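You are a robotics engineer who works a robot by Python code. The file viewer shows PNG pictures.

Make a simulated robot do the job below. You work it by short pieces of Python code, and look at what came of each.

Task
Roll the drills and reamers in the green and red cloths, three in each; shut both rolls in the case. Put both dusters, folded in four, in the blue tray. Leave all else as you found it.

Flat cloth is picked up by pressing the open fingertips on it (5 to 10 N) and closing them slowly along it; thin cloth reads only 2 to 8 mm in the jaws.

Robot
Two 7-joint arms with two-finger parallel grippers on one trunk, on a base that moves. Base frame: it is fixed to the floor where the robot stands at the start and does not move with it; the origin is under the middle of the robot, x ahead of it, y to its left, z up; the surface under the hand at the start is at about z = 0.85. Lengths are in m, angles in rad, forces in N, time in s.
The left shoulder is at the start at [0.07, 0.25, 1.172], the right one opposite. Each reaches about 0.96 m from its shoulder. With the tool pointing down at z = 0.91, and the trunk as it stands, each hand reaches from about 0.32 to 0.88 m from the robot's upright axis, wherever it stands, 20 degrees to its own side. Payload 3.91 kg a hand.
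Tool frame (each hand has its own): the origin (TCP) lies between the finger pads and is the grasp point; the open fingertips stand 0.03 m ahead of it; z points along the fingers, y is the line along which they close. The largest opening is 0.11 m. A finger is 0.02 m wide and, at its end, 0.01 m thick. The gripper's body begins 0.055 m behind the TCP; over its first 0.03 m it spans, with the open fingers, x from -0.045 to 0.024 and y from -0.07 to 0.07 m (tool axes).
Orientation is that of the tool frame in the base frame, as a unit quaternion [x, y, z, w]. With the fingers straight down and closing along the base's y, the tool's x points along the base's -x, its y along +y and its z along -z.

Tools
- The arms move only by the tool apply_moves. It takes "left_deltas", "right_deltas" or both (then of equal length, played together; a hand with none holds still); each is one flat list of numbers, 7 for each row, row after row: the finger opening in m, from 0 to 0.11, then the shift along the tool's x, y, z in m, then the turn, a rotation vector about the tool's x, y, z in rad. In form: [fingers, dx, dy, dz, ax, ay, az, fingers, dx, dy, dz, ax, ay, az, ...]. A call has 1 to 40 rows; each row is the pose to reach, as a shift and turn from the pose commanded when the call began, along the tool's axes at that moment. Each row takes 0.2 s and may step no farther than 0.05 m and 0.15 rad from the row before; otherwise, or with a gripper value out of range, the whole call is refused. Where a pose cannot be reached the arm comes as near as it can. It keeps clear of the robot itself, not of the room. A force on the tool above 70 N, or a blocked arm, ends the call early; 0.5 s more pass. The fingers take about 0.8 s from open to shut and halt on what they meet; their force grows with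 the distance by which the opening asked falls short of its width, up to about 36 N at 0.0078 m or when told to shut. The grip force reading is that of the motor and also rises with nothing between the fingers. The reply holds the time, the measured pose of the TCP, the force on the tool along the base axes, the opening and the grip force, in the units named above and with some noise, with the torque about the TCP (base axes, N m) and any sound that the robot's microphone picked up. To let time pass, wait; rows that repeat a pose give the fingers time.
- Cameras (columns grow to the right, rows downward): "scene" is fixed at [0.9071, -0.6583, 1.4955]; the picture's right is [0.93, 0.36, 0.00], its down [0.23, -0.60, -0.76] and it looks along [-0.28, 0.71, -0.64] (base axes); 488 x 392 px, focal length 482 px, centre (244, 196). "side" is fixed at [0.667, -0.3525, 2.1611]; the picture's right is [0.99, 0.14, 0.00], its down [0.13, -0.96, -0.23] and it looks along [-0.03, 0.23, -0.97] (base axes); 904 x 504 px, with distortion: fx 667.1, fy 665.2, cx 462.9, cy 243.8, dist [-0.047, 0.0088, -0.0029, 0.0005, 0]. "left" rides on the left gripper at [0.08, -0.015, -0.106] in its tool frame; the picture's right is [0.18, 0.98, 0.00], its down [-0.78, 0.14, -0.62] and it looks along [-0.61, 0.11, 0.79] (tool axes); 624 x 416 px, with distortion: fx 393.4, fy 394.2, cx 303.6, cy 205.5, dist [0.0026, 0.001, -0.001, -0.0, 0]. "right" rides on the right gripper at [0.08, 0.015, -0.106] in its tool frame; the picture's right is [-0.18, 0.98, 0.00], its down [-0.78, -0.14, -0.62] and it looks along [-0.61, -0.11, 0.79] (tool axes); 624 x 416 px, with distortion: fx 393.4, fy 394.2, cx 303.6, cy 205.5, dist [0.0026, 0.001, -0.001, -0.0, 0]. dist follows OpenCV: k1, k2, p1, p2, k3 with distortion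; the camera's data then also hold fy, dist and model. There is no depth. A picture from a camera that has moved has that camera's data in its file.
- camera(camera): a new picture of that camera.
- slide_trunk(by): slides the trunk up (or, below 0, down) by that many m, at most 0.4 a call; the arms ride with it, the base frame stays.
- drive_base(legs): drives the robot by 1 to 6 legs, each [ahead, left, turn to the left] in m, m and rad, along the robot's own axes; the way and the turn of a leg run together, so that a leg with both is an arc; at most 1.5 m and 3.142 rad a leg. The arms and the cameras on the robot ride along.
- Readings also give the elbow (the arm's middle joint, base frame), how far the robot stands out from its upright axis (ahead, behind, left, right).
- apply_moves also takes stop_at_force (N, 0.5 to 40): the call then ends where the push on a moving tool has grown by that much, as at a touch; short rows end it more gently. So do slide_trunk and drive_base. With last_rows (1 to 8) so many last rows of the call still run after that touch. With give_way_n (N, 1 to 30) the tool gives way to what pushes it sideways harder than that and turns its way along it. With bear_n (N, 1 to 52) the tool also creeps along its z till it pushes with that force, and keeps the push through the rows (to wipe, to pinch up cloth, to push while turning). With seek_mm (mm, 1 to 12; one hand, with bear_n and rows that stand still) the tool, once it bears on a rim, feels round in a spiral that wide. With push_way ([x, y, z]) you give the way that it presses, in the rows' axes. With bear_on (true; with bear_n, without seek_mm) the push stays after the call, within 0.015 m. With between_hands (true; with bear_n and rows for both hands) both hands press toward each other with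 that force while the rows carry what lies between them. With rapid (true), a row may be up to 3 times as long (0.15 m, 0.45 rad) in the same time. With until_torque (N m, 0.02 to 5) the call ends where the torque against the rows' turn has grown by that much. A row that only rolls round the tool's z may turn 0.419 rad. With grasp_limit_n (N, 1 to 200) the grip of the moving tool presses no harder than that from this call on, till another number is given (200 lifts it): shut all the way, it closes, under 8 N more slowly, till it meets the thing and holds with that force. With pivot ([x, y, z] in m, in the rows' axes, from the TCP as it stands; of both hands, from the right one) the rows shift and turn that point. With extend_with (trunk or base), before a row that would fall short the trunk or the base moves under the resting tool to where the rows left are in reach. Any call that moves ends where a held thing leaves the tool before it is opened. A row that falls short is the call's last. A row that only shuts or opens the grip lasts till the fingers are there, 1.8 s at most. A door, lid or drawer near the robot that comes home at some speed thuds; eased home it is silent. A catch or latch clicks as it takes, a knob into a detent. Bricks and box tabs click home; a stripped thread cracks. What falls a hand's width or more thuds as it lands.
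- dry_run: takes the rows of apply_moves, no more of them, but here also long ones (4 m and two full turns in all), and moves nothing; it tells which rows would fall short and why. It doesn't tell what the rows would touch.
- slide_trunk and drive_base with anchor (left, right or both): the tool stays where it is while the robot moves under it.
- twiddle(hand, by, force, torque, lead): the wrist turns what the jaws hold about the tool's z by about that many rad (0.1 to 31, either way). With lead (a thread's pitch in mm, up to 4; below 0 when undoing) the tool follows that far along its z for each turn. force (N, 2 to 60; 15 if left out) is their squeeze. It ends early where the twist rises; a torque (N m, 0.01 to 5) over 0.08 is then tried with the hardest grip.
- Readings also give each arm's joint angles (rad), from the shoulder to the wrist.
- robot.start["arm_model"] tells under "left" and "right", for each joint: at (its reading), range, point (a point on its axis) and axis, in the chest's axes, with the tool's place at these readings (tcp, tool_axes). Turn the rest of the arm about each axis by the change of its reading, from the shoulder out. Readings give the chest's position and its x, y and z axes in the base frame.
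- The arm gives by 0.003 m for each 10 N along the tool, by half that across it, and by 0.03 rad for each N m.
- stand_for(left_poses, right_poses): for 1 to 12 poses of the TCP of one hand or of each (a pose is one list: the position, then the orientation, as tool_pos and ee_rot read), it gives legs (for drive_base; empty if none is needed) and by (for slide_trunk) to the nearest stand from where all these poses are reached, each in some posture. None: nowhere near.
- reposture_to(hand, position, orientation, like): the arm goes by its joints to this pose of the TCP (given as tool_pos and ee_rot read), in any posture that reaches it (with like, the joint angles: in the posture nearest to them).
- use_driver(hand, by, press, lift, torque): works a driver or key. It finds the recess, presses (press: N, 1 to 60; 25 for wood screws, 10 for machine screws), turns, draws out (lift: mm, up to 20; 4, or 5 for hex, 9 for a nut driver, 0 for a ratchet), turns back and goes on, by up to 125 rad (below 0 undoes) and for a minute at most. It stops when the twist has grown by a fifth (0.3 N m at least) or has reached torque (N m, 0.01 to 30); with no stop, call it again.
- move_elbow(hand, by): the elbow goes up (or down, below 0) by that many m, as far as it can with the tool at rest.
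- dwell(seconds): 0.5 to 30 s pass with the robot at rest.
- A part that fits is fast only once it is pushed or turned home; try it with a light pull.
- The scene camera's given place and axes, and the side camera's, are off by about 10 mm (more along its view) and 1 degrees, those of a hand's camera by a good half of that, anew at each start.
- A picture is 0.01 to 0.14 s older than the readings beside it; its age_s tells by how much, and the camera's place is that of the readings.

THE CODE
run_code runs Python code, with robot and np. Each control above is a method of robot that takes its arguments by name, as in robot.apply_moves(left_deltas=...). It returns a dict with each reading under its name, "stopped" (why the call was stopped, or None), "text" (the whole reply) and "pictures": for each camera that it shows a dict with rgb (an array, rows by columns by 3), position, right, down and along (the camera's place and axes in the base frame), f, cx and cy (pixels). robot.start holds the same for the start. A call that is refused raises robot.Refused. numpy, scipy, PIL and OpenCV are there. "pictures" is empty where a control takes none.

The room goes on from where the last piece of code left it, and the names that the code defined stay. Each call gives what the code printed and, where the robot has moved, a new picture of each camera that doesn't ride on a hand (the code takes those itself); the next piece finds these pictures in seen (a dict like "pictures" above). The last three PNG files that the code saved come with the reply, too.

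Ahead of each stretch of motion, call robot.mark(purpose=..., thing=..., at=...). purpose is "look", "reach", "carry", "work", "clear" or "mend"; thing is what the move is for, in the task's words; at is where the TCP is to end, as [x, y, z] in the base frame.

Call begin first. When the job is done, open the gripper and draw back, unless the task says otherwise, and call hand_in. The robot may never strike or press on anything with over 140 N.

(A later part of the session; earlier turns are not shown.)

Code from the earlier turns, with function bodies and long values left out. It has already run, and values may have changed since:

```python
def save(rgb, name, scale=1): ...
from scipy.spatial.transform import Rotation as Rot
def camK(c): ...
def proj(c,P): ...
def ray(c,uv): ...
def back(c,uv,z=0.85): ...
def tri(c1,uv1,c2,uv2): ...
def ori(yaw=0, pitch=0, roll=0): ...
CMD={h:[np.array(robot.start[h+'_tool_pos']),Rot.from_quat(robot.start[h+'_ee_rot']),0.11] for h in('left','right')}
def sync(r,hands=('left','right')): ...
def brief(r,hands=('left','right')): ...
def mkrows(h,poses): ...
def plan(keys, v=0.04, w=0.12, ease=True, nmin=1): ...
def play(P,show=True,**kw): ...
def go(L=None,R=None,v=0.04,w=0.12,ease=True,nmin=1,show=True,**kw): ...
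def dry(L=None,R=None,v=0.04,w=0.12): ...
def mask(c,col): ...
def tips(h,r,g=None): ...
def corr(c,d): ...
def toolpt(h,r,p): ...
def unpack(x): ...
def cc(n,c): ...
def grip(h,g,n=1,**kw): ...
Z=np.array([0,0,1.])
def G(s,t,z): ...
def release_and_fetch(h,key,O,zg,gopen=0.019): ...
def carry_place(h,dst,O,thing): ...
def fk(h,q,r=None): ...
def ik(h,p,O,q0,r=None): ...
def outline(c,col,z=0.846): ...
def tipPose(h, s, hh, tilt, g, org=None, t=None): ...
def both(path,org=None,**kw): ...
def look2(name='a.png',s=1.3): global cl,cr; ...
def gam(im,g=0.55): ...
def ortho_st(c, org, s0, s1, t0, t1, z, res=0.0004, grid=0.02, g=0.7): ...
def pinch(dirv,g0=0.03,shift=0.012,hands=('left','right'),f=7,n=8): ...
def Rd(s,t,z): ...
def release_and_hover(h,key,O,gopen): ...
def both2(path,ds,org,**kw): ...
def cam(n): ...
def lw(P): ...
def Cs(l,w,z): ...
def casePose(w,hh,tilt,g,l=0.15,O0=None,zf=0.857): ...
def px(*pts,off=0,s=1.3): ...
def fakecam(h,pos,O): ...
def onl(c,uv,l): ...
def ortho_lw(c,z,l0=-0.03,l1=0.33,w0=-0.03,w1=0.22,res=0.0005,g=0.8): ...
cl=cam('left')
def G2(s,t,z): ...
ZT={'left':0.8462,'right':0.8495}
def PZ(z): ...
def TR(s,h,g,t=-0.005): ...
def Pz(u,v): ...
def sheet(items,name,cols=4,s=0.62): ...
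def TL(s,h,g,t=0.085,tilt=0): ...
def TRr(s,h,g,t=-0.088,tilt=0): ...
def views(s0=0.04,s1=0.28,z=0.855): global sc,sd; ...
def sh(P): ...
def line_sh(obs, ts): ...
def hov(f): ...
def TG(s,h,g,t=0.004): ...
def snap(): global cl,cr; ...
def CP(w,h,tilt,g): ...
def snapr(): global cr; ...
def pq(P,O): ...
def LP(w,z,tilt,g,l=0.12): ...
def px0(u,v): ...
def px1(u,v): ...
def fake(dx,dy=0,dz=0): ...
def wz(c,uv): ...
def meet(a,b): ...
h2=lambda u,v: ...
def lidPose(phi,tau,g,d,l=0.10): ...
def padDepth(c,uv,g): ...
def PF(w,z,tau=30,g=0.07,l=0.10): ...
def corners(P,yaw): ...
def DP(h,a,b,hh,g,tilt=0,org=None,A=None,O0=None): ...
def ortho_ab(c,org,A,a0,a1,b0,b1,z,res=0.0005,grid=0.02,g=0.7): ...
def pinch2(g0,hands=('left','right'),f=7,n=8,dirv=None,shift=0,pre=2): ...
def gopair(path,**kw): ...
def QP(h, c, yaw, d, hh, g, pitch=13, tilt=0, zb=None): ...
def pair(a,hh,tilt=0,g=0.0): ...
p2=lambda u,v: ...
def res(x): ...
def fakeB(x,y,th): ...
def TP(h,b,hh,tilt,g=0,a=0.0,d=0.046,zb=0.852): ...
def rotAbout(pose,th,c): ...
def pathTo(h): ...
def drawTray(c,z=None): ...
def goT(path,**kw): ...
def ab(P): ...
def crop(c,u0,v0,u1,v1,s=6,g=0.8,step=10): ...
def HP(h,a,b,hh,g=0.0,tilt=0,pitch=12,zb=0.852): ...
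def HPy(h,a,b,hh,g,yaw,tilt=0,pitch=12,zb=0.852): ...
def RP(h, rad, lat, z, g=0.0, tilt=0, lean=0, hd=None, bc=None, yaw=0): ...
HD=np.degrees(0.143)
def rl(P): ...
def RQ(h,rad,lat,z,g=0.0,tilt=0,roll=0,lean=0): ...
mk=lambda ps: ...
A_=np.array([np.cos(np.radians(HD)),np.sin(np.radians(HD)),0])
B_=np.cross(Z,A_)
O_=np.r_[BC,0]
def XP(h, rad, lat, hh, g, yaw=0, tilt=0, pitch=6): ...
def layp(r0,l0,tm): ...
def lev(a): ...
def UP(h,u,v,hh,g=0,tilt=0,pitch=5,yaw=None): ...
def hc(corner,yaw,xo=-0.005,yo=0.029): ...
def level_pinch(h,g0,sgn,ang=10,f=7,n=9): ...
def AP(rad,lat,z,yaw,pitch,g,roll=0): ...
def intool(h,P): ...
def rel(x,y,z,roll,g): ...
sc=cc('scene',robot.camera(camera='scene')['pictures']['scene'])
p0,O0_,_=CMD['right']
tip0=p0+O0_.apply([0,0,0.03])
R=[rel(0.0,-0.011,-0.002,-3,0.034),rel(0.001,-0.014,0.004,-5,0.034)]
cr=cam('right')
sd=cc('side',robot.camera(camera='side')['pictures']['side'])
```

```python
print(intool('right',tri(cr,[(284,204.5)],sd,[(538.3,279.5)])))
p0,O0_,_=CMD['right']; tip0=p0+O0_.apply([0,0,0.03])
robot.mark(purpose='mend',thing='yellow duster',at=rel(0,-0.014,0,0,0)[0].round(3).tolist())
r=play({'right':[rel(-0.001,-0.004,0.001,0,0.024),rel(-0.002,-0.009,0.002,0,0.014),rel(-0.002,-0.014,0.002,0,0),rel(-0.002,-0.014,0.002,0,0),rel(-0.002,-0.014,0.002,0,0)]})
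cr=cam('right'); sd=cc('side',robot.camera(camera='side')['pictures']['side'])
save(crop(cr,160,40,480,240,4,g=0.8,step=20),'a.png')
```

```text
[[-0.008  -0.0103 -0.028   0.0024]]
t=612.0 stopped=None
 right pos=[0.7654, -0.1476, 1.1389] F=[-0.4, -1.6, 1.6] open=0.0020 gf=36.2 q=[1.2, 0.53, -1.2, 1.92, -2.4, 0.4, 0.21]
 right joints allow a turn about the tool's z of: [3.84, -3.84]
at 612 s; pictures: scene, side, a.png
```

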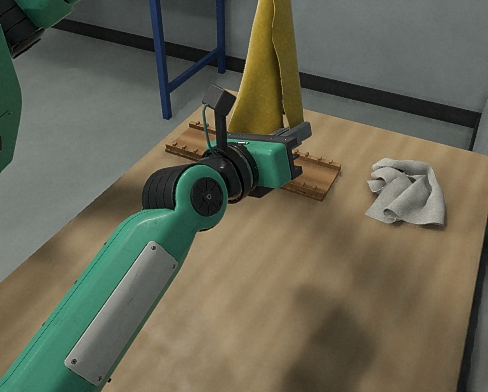

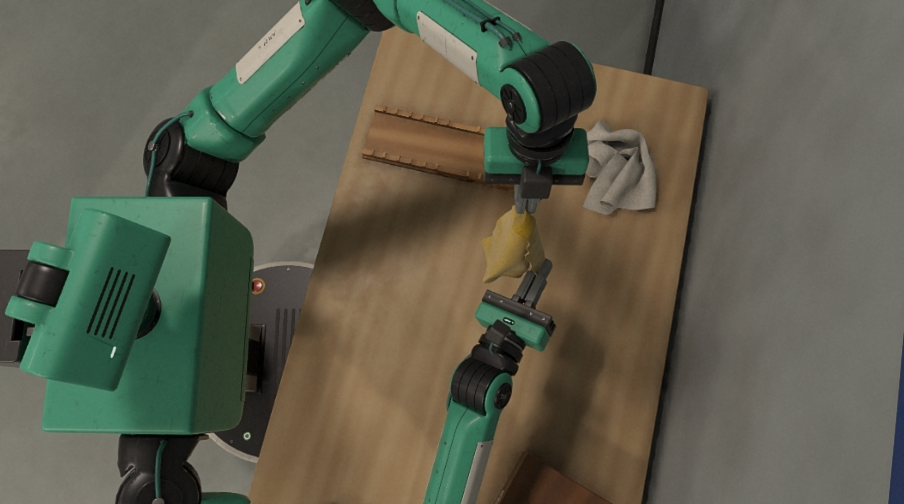

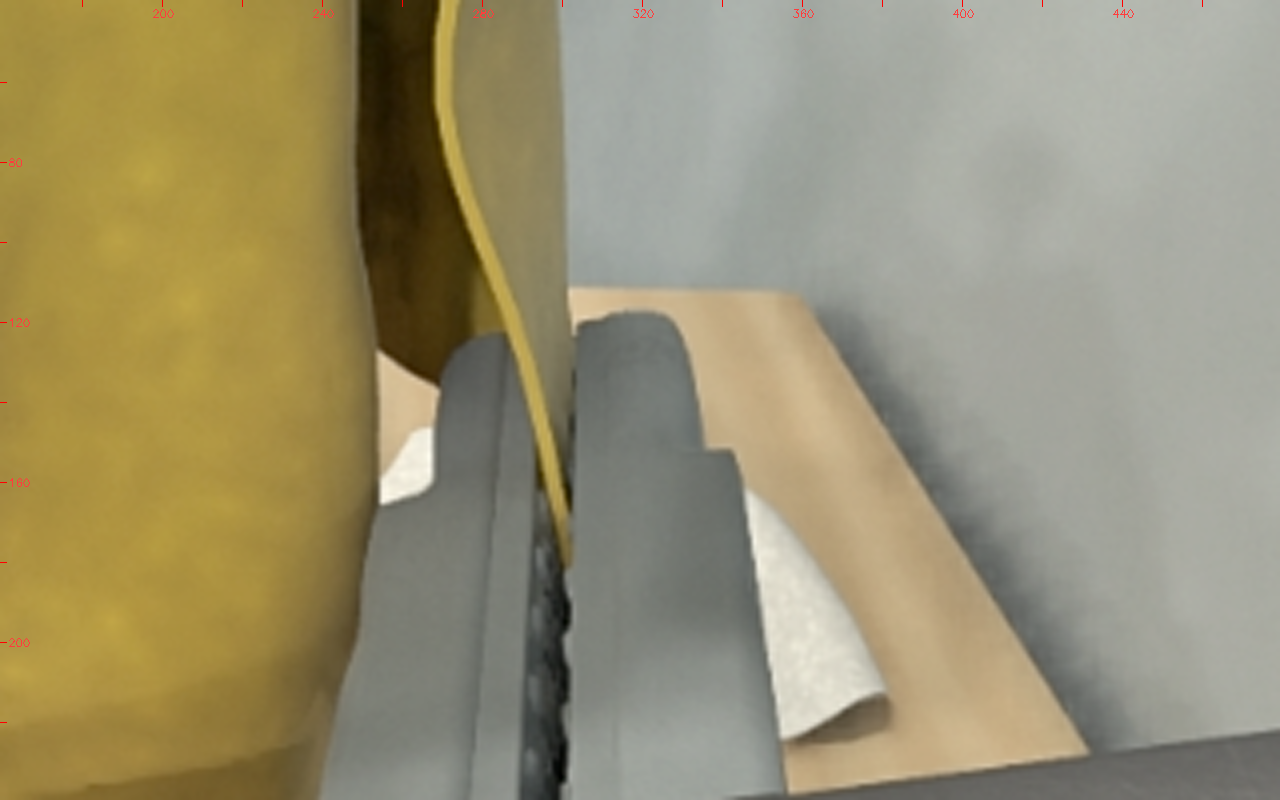

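```python
def YP(h,rad,lat,z,g=0.0,lean=0,pitch=0,yaw=0):
    O=Rot.from_rotvec(-B_*np.radians(lean))*ori(HD-90+yaw,pitch); tip=O_+rad*A_+lat*B_+Z*(z+ZT[h]-0.848)
    return (tip-O.apply([0,0,0.03]),O,g)
for h in ('left','right'): print(h,rl(CMD[h][0]+CMD[h][1].apply([0,0,0.03])))
L=[YP('left',0.62,0.135,1.31,0,-2,12),YP('left',0.68,0.135,1.225,0,-6,8),YP('left',0.73,0.124,1.142,0,-10,4)]
R=[YP('right',0.63,-0.02,1.15,0,-2,-58,-14),YP('right',0.68,-0.09,1.16,0,-6,-28,-4),YP('right',0.73,-0.124,1.16,0,-10,-5)]
r=dry(L=L,R=R)
if 'every row' in r['text']:
    robot.mark(purpose='mend',thing='yellow duster',at=L[-1][0].round(3).tolist())
    r=go(L=L,R=R,v=0.035,w=0.13); print(r['left_elbow'],r['right_elbow'])
    look2('a.png')
```

```text
left [[0.58 0.12 1.36]]
right [[0.6274 0.0961 1.137 ]]
16 rows: every row is in reach
t=615.9 stopped=None
 left pos=[0.8765, -0.0735, 1.1633] F=[-0.1, 0.1, -0.4] open=0.0022 gf=35.7 q=[1.84, 0.26, -1.64, 0.86, 1.93, -1.84, -0.92]
 right pos=[0.9139, -0.3245, 1.191] F=[-0.8, -0.9, 0.6] open=0.0020 gf=35.9 q=[1.88, 0.22, -1.66, 0.78, -1.17, 1.87, -0.96]
 left joints allow a turn about the tool's z of: [2.094, -4.014] | right joints allow a turn about the tool's z of: [4.189, -1.92]
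[0.567, 0.0892, 1.2861] [0.6549, -0.5571, 1.3021]
at 617 s; pictures: scene, side, a.png
```

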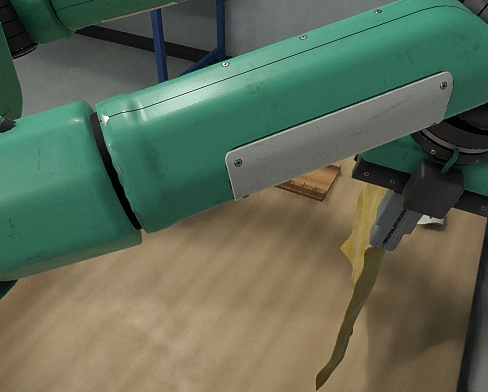

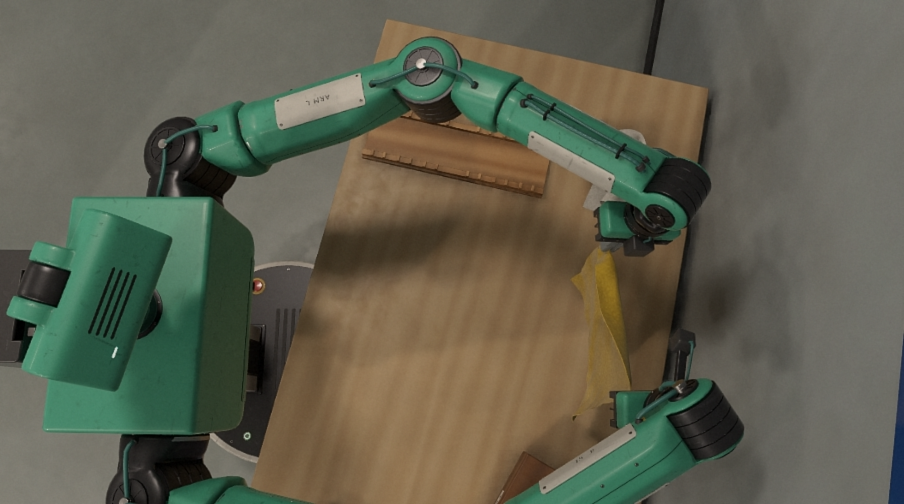

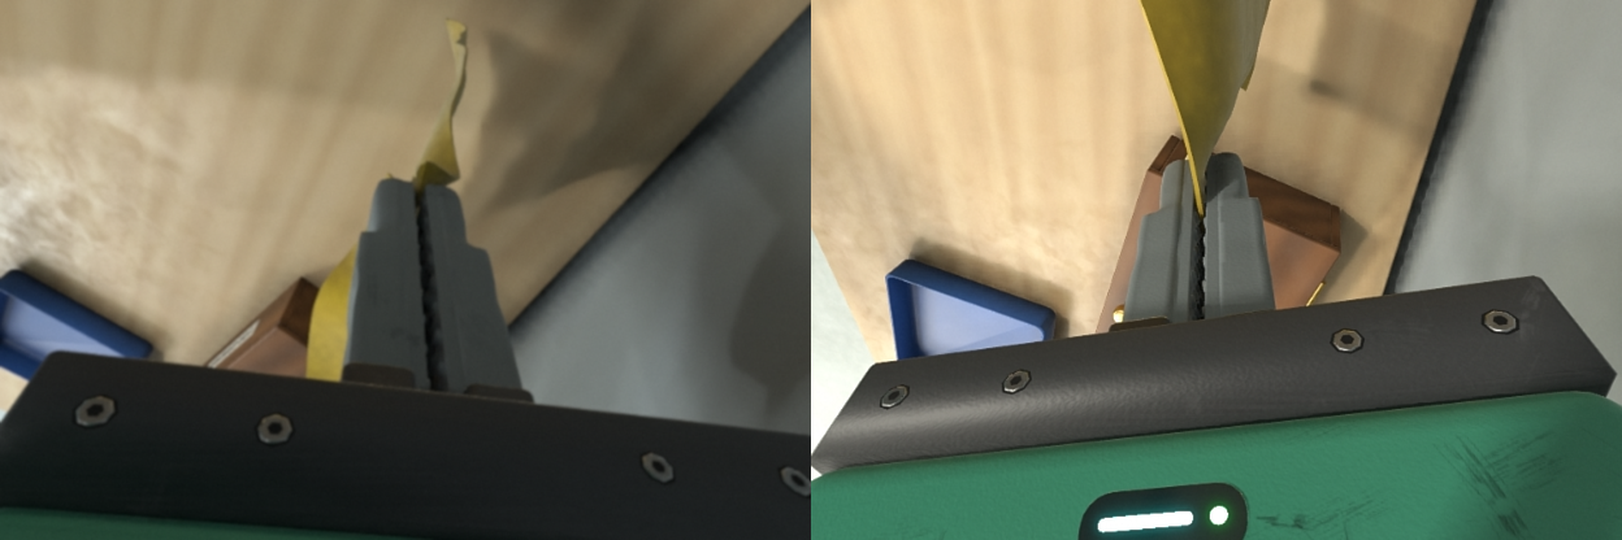

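```python
pp=[(0.775,1.115,-12,0),(0.755,1.085,-8,0.05),(0.71,1.055,-3,0.15),(0.625,0.985,8,0.4),(0.54,0.912,20,0.75),(0.47,0.862,28,1)]
def layflat(pp,half=0.127,dl=0.018,lat=0):
    return dict(L=[YP('left',r_+dl*np.sin(s*np.pi/2),lat+half,z-dl*np.cos(s*np.pi/2),0,ln,3) for r_,z,ln,s in pp],R=[YP('right',r_,lat-half,z,0,ln,-3) for r_,z,ln,s in pp])
r=dry(**layflat(pp))
if 'every row' in r['text']:
    robot.mark(purpose='work',thing='yellow duster',at=layflat(pp)['L'][-1][0].round(3).tolist())
    r=go(**layflat(pp),v=0.026,w=0.1); print(r['left_elbow'],r['right_elbow'])
    look2('a.png')
    sc=cc('scene',robot.camera(camera='scene')['pictures']['scene']); sd=cc('side',robot.camera(camera='side')['pictures']['side'])
    save(np.hstack([ortho_ab(c,O_,A_,0.38,0.78,-0.2,0.2,0.848,0.0006,g=0.7) for c in (sd,sc)]),'b.png')
```

```text
14 rows: every row is in reach
t=624.1 stopped=None
 left pos=[0.6187, -0.1108, 0.8869] F=[0.2, -0.5, 0.6] open=0.0022 gf=36.1 q=[1.54, 0.7, -1.97, 2.3, 0.76, -1.3, 0.22]
 right pos=[0.6371, -0.3668, 0.8897] F=[-0.3, -0.4, 0.5] open=0.0020 gf=35.9 q=[1.59, 0.67, -2.03, 2.34, -2.39, 1.3, 0.28]
 left joints allow a turn about the tool's z of: [3.665, -4.363] | right joints allow a turn about the tool's z of: [3.665, -3.665]
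[0.4869, 0.2371, 1.168] [0.6259, -0.7301, 1.1831]
at 624 s; pictures: scene, side, a.png, b.png
```

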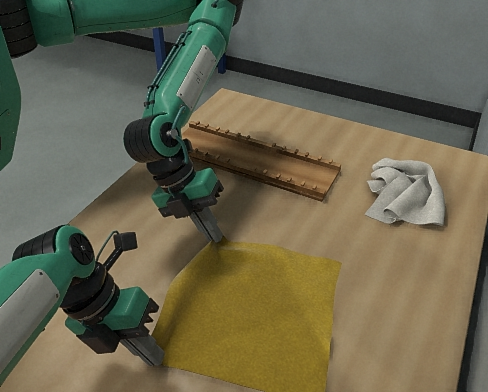

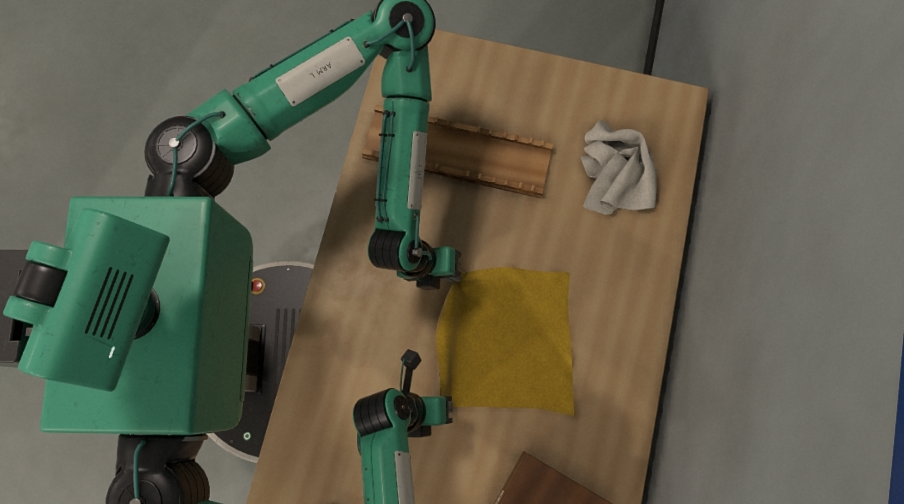

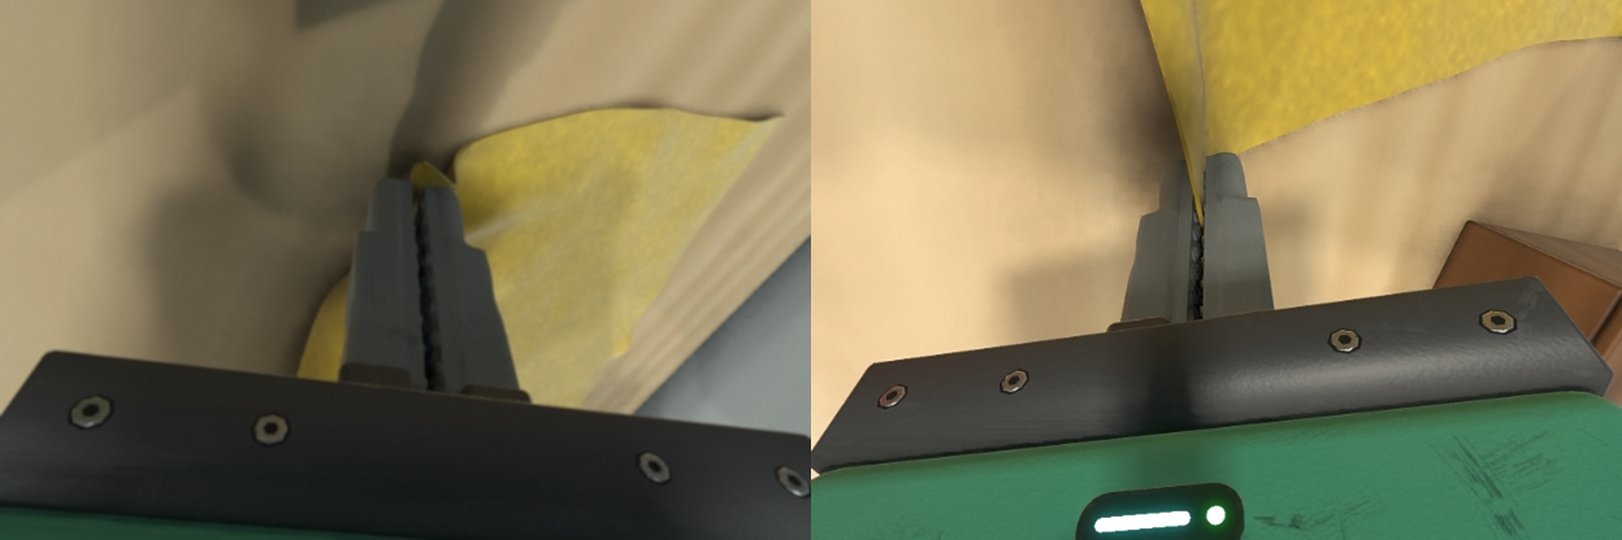

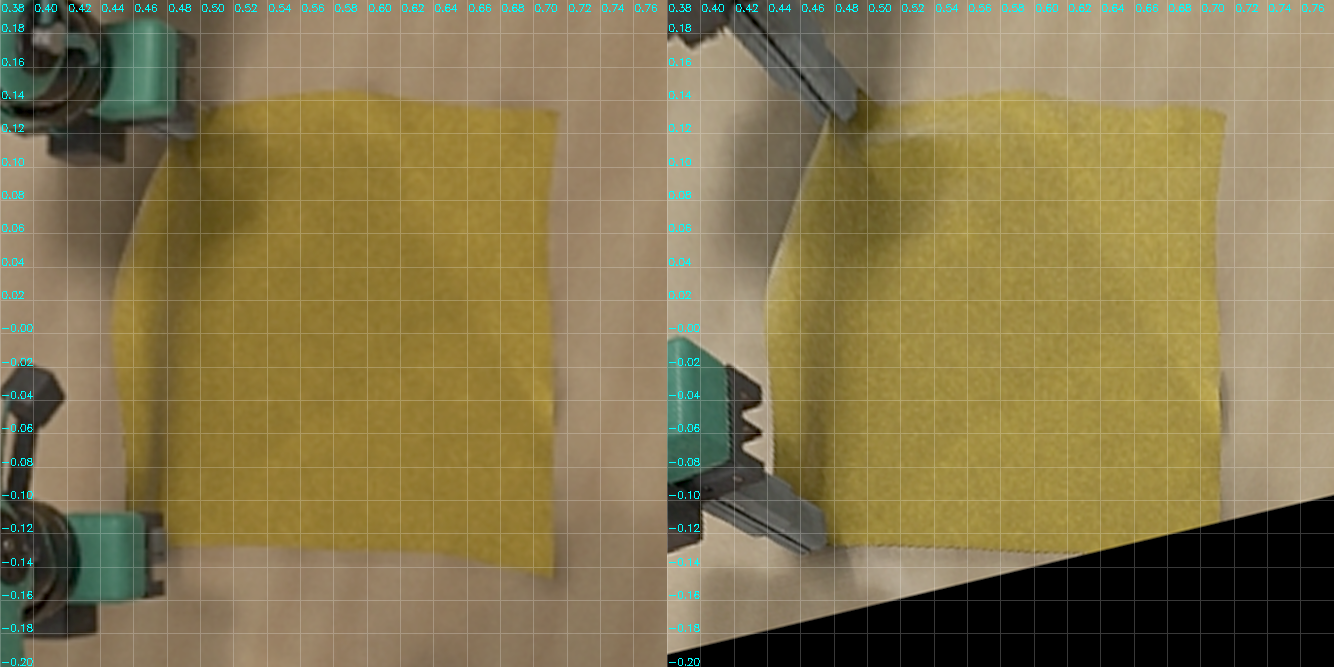

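```python
L=[YP('left',0.482,0.127,0.864,0.014,28,3),YP('left',0.464,0.127,0.888,0.022,26,3),YP('left',0.5,0.127,0.92,0.036,10,2),YP('left',0.574,0.127,0.90,0.05,0,0)]
R=[YP('right',0.464,-0.127,0.866,0.014,28,-3),YP('right',0.444,-0.127,0.89,0.022,26,-3),YP('right',0.49,-0.124,0.92,0.036,10,-2),YP('right',0.574,-0.118,0.90,0.05,0,0)]
r=dry(L=L,R=R)
if 'every row' in r['text']:
    robot.mark(purpose='reach',thing='yellow duster',at=YP('left',0.574,0.127,0.848)[0].round(3).tolist())
    r=go(L=L,R=R,v=[0.003,0.011,0.025,0.028],w=0.12)
    look2('a.png')
    sc=cc('scene',robot.camera(camera='scene')['pictures']['scene']); sd=cc('side',robot.camera(camera='side')['pictures']['side'])
    save(np.vstack([np.hstack([ortho_ab(c,O_,A_,0.38,0.78,-0.18,0.18,0.848,0.0006,g=0.7) for c in cs]) for cs in ((sd,sc),(cr,cl))]),'b.png')
```

```text
7 rows: every row is in reach
t=628.1 stopped=None
 left pos=[0.7192, -0.098, 0.9283] F=[0.2, 0.0, -0.1] open=0.0506 gf=0.0 q=[1.63, 0.59, -1.81, 1.78, 1.57, -1.35, -0.39]
 right pos=[0.7535, -0.3395, 0.9312] F=[-0.7, -0.7, 0.4] open=0.0506 gf=0.1 q=[1.68, 0.55, -1.86, 1.77, -1.53, 1.32, -0.38]
 left joints allow a turn about the tool's z of: [2.618, -3.316] | right joints allow a turn about the tool's z of: [3.316, -2.618]
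at 628 s; pictures: scene, side, a.png, b.png
```

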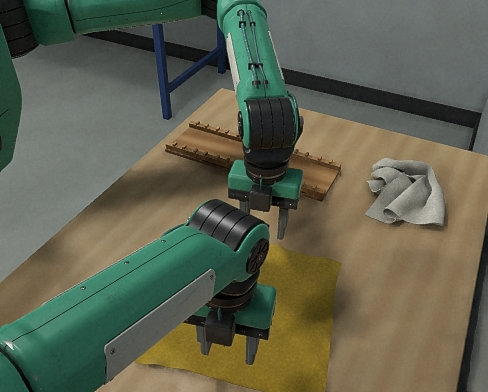

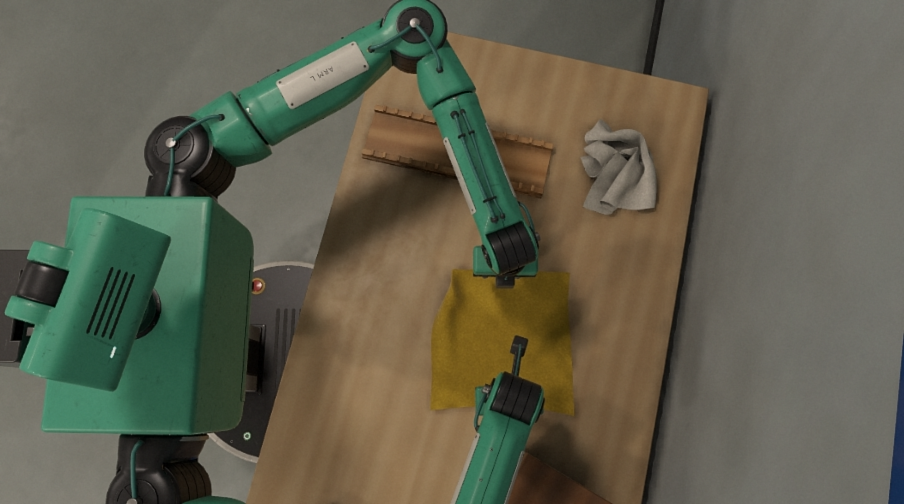

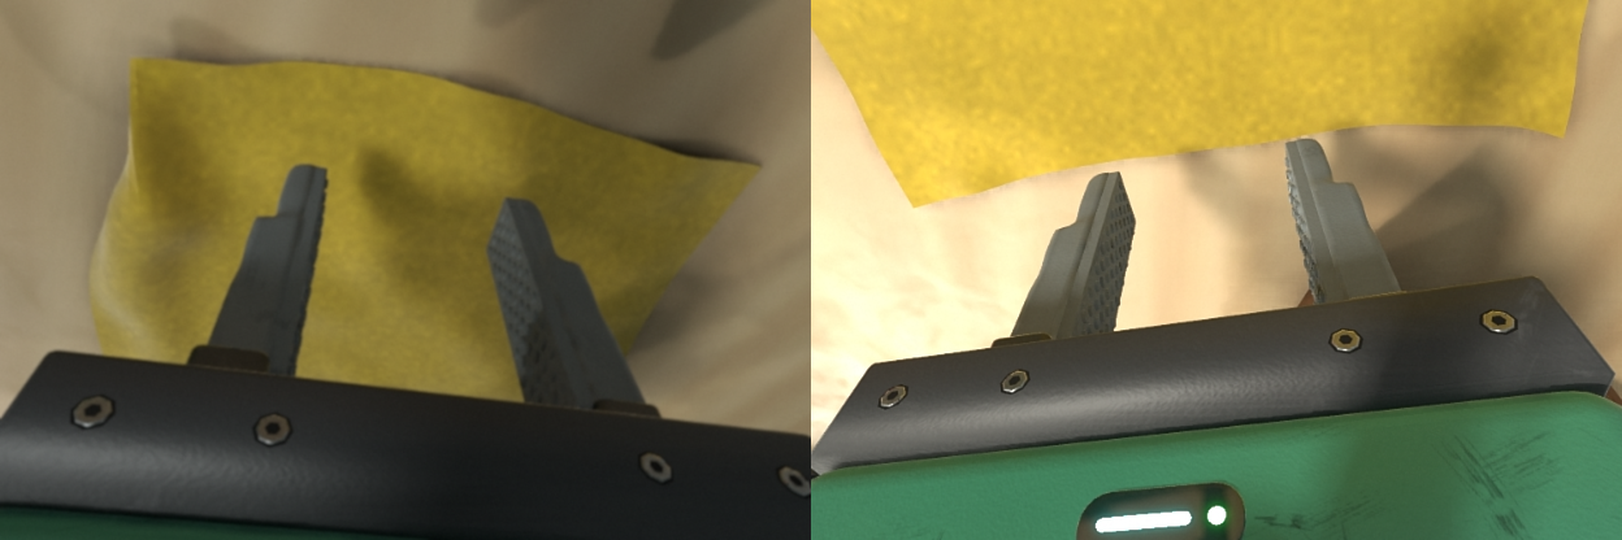

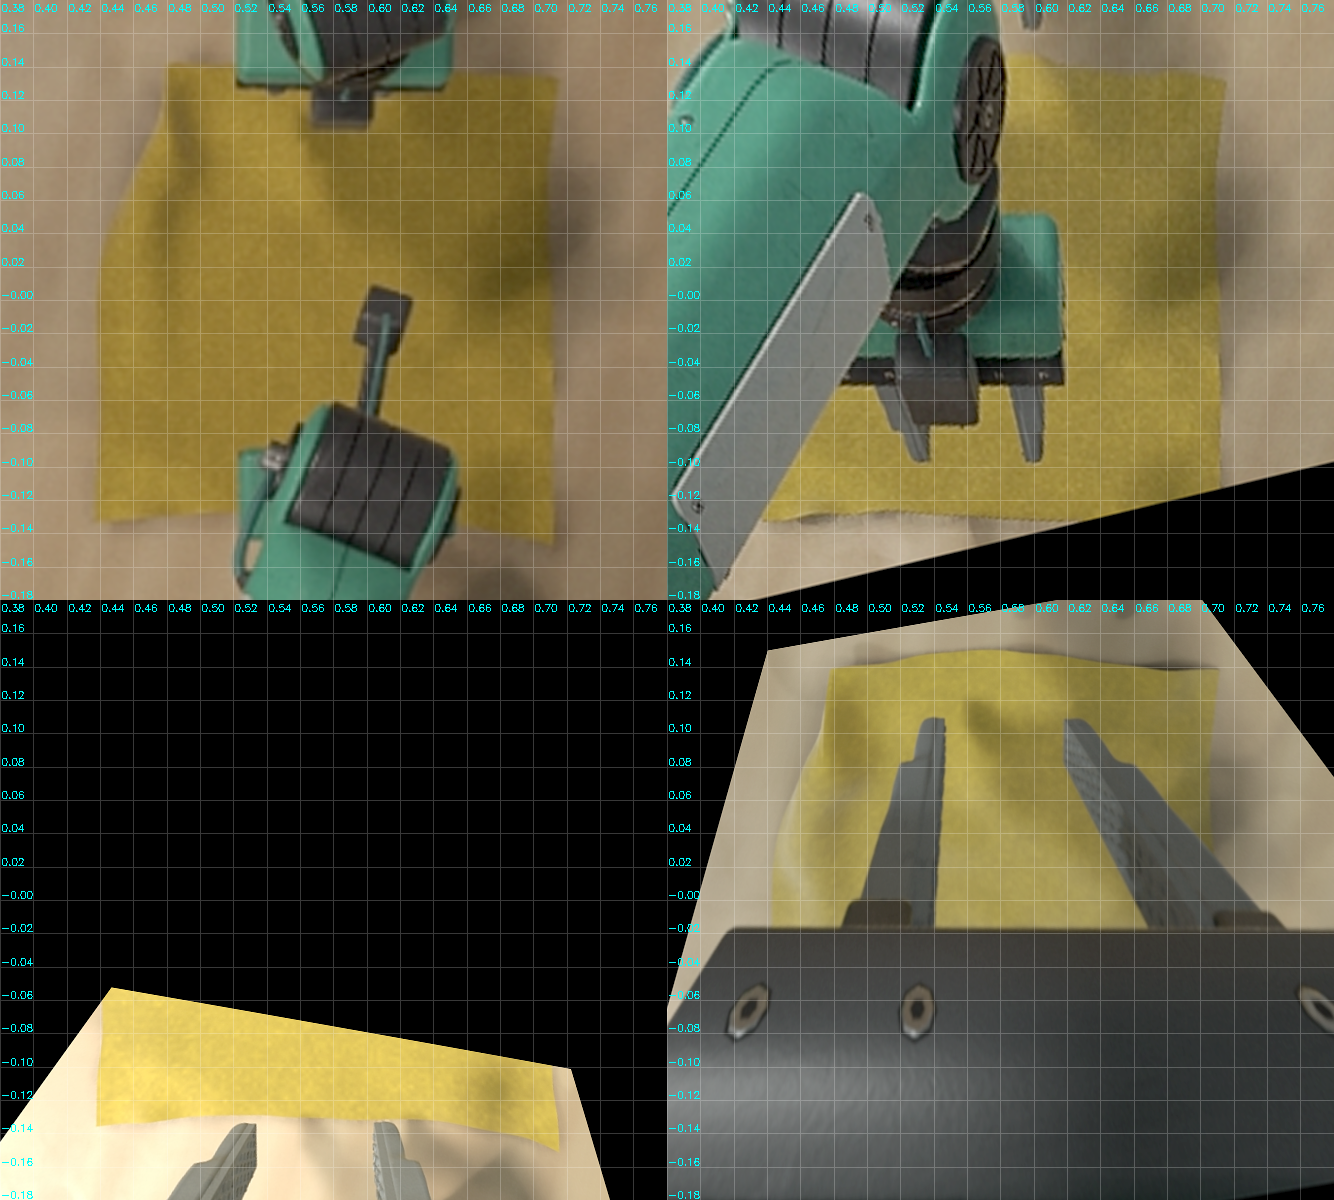

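```python
def pinch3(g0,hands=('left','right'),f=7,pre=3,step=0.006):
    n=int(np.ceil((g0-0.014)/step)); gs=[g0]*pre+list(np.linspace(g0,0.014,n+1)[1:])+[0,0,0]
    r=play({h:[(CMD[h][0],CMD[h][1],g) for g in gs] for h in hands},bear_n=f)
    for h in hands: CMD[h][0]=CMD[h][0]-Z*0.002
    return r
held=lambda r,h: r[h+'_opening']>0.0012 and r[h+'_grasp_force']>30
L=[YP('left',0.575,0.135,0.854,0.048)]; R=[YP('right',0.577,-0.117,0.854,0.048)]
robot.mark(purpose='reach',thing='yellow duster',at=L[0][0].round(3).tolist())
r=go(L=L,R=R,v=0.018)
robot.mark(purpose='work',thing='yellow duster',at=L[0][0].round(3).tolist())
r=pinch3(0.048)
if held(r,'left') and held(r,'right'):
    def yp(rad,hh,lean=0,g=0,half=0.1265,lat=0.009): return YP('left',rad-0.001,lat+half,0.848+hh,g,lean),YP('right',rad+0.001,lat-half,0.848+hh,g,lean)
    pa=[yp(0.576,0.03),yp(0.59,0.1),yp(0.65,0.15)]
    robot.mark(purpose='work',thing='yellow duster',at=pa[-1][0][0].round(3).tolist())
    r=go(L=[p[0] for p in pa],R=[p[1] for p in pa],v=[0.015,0.025,0.022])
look2('a.png')
```

```text
t=629.0 stopped=None
 left pos=[0.7191, -0.0901, 0.882] F=[0.1, -0.4, 0.1] open=0.0477 gf=0.2 q=[1.58, 0.58, -1.86, 1.76, 1.52, -1.28, -0.4]
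 right pos=[0.7563, -0.3383, 0.885] F=[-0.1, -0.7, 0.6] open=0.0475 gf=0.0 q=[1.62, 0.53, -1.91, 1.73, -1.58, 1.25, -0.38]
 left joints allow a turn about the tool's z of: [2.443, -3.316] | right joints allow a turn about the tool's z of: [3.316, -2.618]
t=638.9 stopped=None
 left pos=[0.7192, -0.0903, 0.8763] F=[-0.9, 1.3, 8.9] open=0.0024 gf=35.6 q=[1.56, 0.58, -1.86, 1.74, 1.51, -1.28, -0.4]
 right pos=[0.7556, -0.338, 0.8786] F=[-0.2, -1.5, 5.8] open=0.0024 gf=35.9 q=[1.61, 0.52, -1.91, 1.73, -1.6, 1.25, -0.38]
 left joints allow a turn about the tool's z of: [2.443, -3.316] | right joints allow a turn about the tool's z of: [3.316, -2.618]
t=641.4 stopped=None
 left pos=[0.7901, -0.0779, 1.0249] F=[0.2, -0.2, 0.0] open=0.0024 gf=36.2 q=[1.74, 0.53, -1.72, 1.54, 1.71, -1.51, -0.57]
 right pos=[0.8307, -0.3284, 1.0281] F=[-0.5, -1.0, -0.1] open=0.0024 gf=36.0 q=[1.77, 0.47, -1.77, 1.49, -1.38, 1.48, -0.59]
 left joints allow a turn about the tool's z of: [2.269, -3.665] | right joints allow a turn about the tool's z of: [3.665, -2.269]
at 643 s; pictures: scene, side, a.png
```

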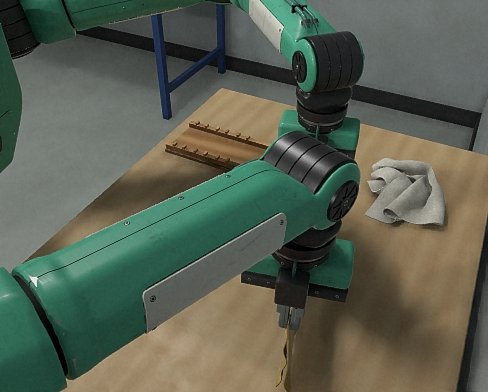

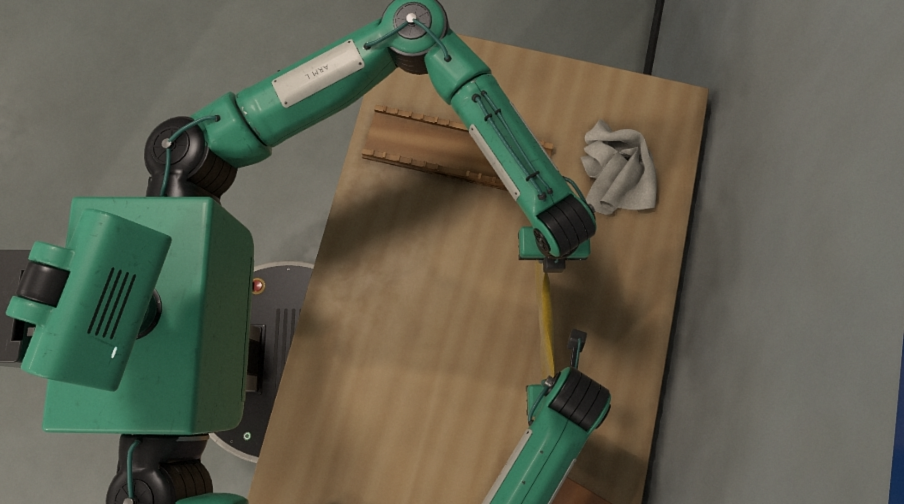

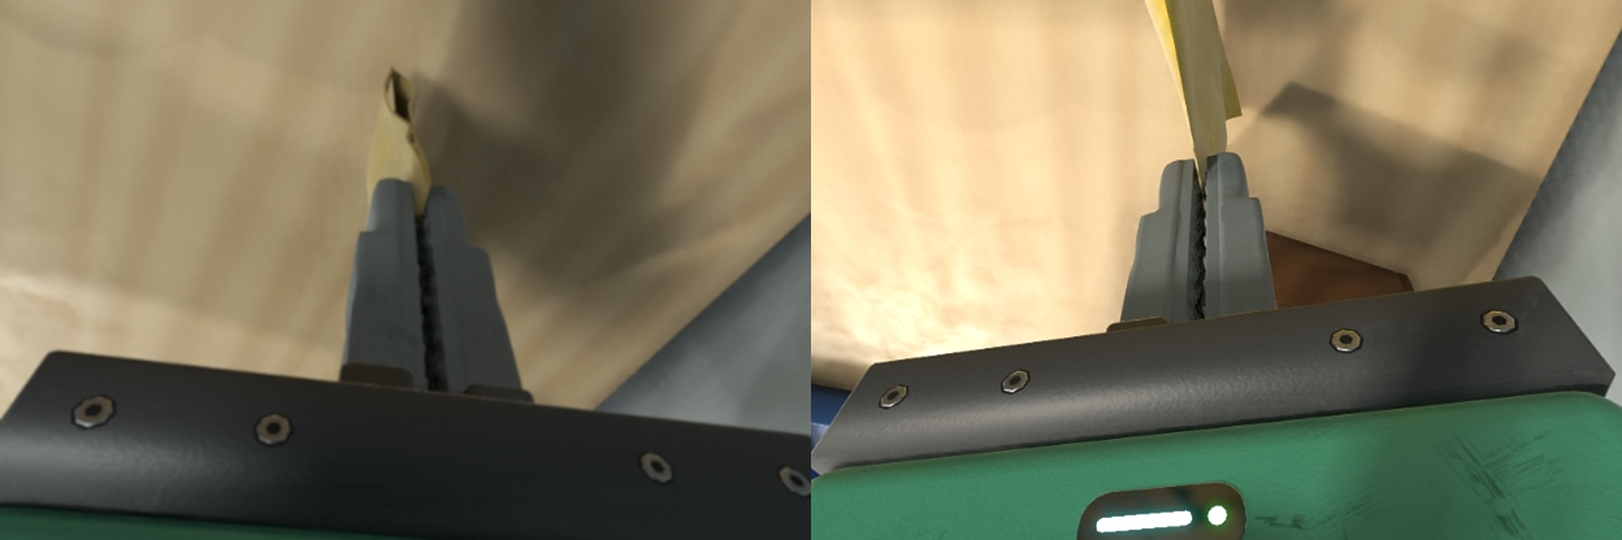

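```python
save(crop(cl,250,30,370,180,7,g=0.6,step=10),'a.png')
for uv in [(302.5,52)]:
    p,v=ray(cl,[uv]); 
    for lat in (0.14,0.147):
        t=(lat-(p-O_)@B_)/(v[0]@B_); print(rl(p+v[0]*t))
```

```text
[[0.642  0.14   0.8758]]
[[0.6407 0.147  0.8993]]
at 643 s; pictures: a.png
```

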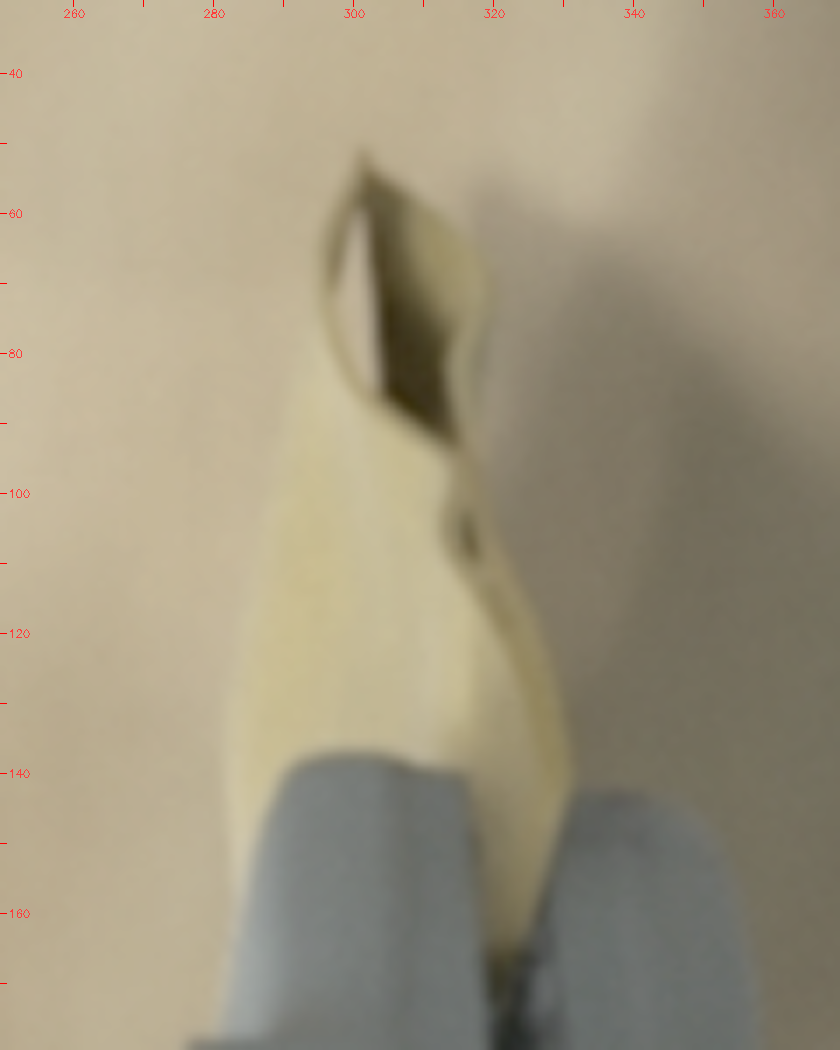

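```python
r0=0.66
pb=[yp(r0,0.14)]+[yp(r0+a,hh,t) for a,hh,t in [(-0.018,.121,1),(-0.052,.097,7),(-0.10,.06,16),(-0.15,.026,25),(-0.185,.011,30)]]
robot.mark(purpose='work',thing='yellow duster',at=pb[-1][0][0].round(3).tolist())
r=go(L=[p[0] for p in pb],R=[p[1] for p in pb],v=0.02,w=0.08)
look2('a.png')
sc=cc('scene',robot.camera(camera='scene')['pictures']['scene']); sd=cc('side',robot.camera(camera='side')['pictures']['side'])
save(np.hstack([ortho_ab(c,O_,A_,0.42,0.64,-0.17,0.18,0.85,0.0005,g=0.7) for c in (sd,sc,cl)]),'b.png')
```

```text
t=646.6 stopped=None
 left pos=[0.6021, -0.1058, 0.8818] F=[0.5, -0.6, 0.2] open=0.0024 gf=36.0 q=[1.54, 0.67, -2.01, 2.34, 0.69, -1.39, 0.29]
 right pos=[0.6412, -0.3553, 0.8856] F=[0.2, -0.3, 0.3] open=0.0024 gf=35.9 q=[1.61, 0.6, -2.06, 2.32, -2.39, 1.35, 0.34]
 left joints allow a turn about the tool's z of: [3.665, -4.363] | right joints allow a turn about the tool's z of: [3.491, -3.84]
at 647 s; pictures: scene, side, a.png, b.png
```

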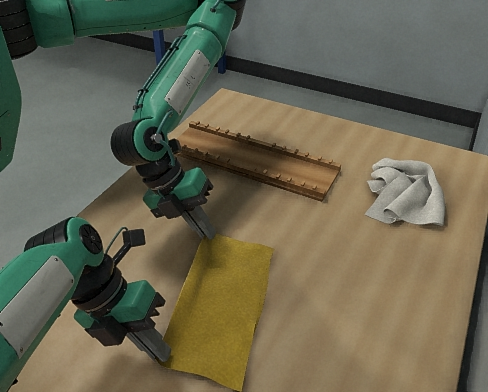

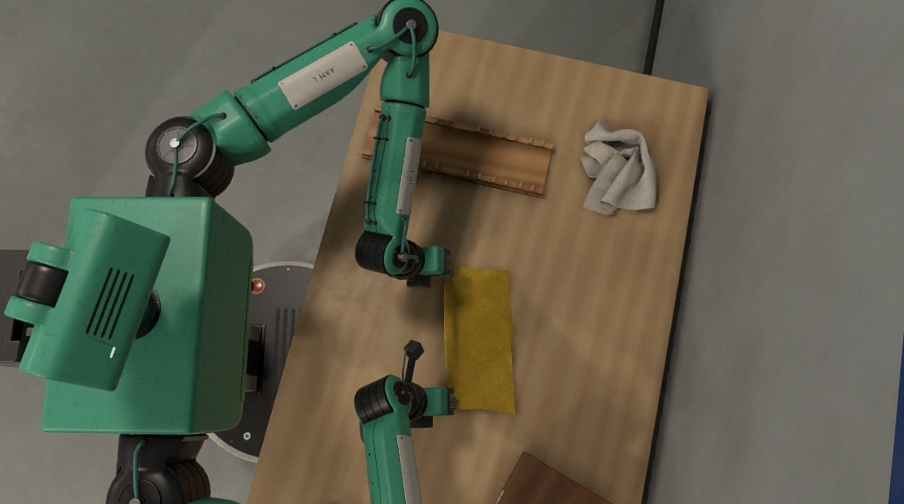

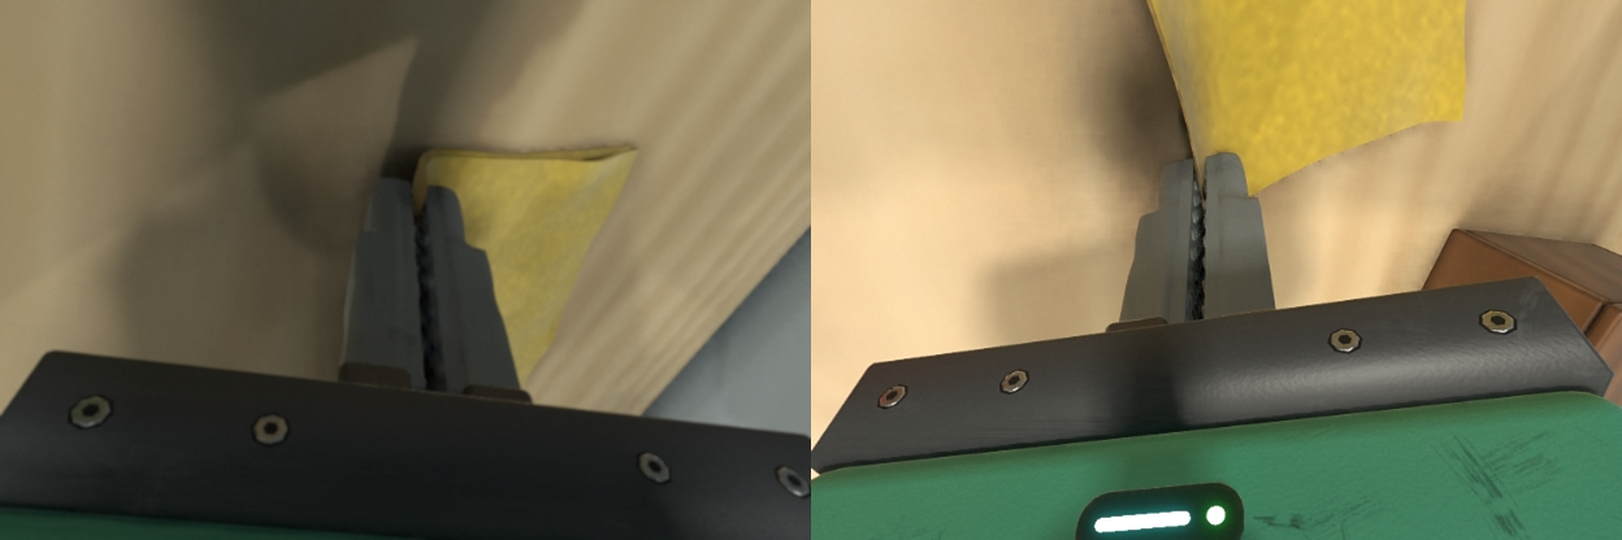

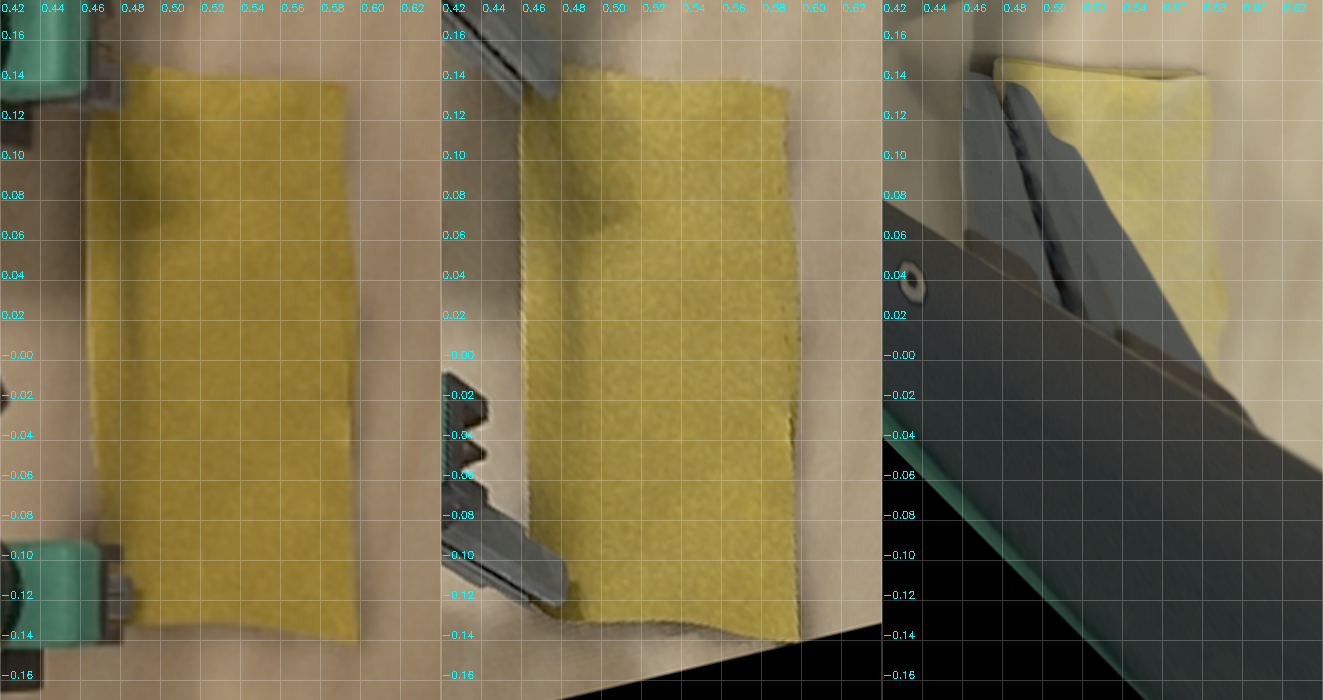

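```python
rel_=[yp(r0-0.192,0.016,30,0.014,0.126),yp(r0-0.212,0.036,28,0.02,0.126)]
L=[p[0] for p in rel_]+[YP('left',0.53,0.115,0.945,0.05,5,6,-42),XP('left',0.59,0.03,0.075,0.088,-4,0,12),XP('left',0.579,0.003,0.045,0.088,0,0,12)]
R=[p[1] for p in rel_]+[YP('right',0.44,-0.11,0.945,0.05,10,4,42),XP('right',0.465,-0.02,0.075,0.088,-4,0,12),XP('right',0.479,0.003,0.045,0.088,0,0,12)]
r=dry(L=L,R=R)
if 'every row' in r['text']:
    robot.mark(purpose='reach',thing='yellow duster',at=XP('left',0.579,0.003,0,0)[0].round(3).tolist())
    r=go(L=L,R=R,v=[0.003,0.011,0.035,0.035,0.025],w=0.14)
    look2('a.png')
    sc=cc('scene',robot.camera(camera='scene')['pictures']['scene']); sd=cc('side',robot.camera(camera='side')['pictures']['side'])
    save(np.hstack([ortho_ab(c,O_,A_,0.43,0.63,-0.17,0.18,0.85,0.0005,g=0.7) for c in (sd,sc,cr,cl)]),'b.png')
```

```text
20 rows: every row is in reach
t=651.9 stopped=None
 left pos=[0.7467, -0.2184, 0.9211] F=[0.1, -0.2, 0.0] open=0.0889 gf=0.1 q=[1.6, 0.26, -1.8, 1.44, 1.82, -1.44, -1.99]
 right pos=[0.6361, -0.2342, 0.9253] F=[0.3, 0.0, 0.3] open=0.0891 gf=0.0 q=[1.79, 0.26, -1.98, 2.02, -1.75, 1.2, -1.35]
 left joints allow a turn about the tool's z of: [0.873, -5.411] | right joints allow a turn about the tool's z of: [4.712, -1.571]
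at 652 s; pictures: scene, side, a.png, b.png
```

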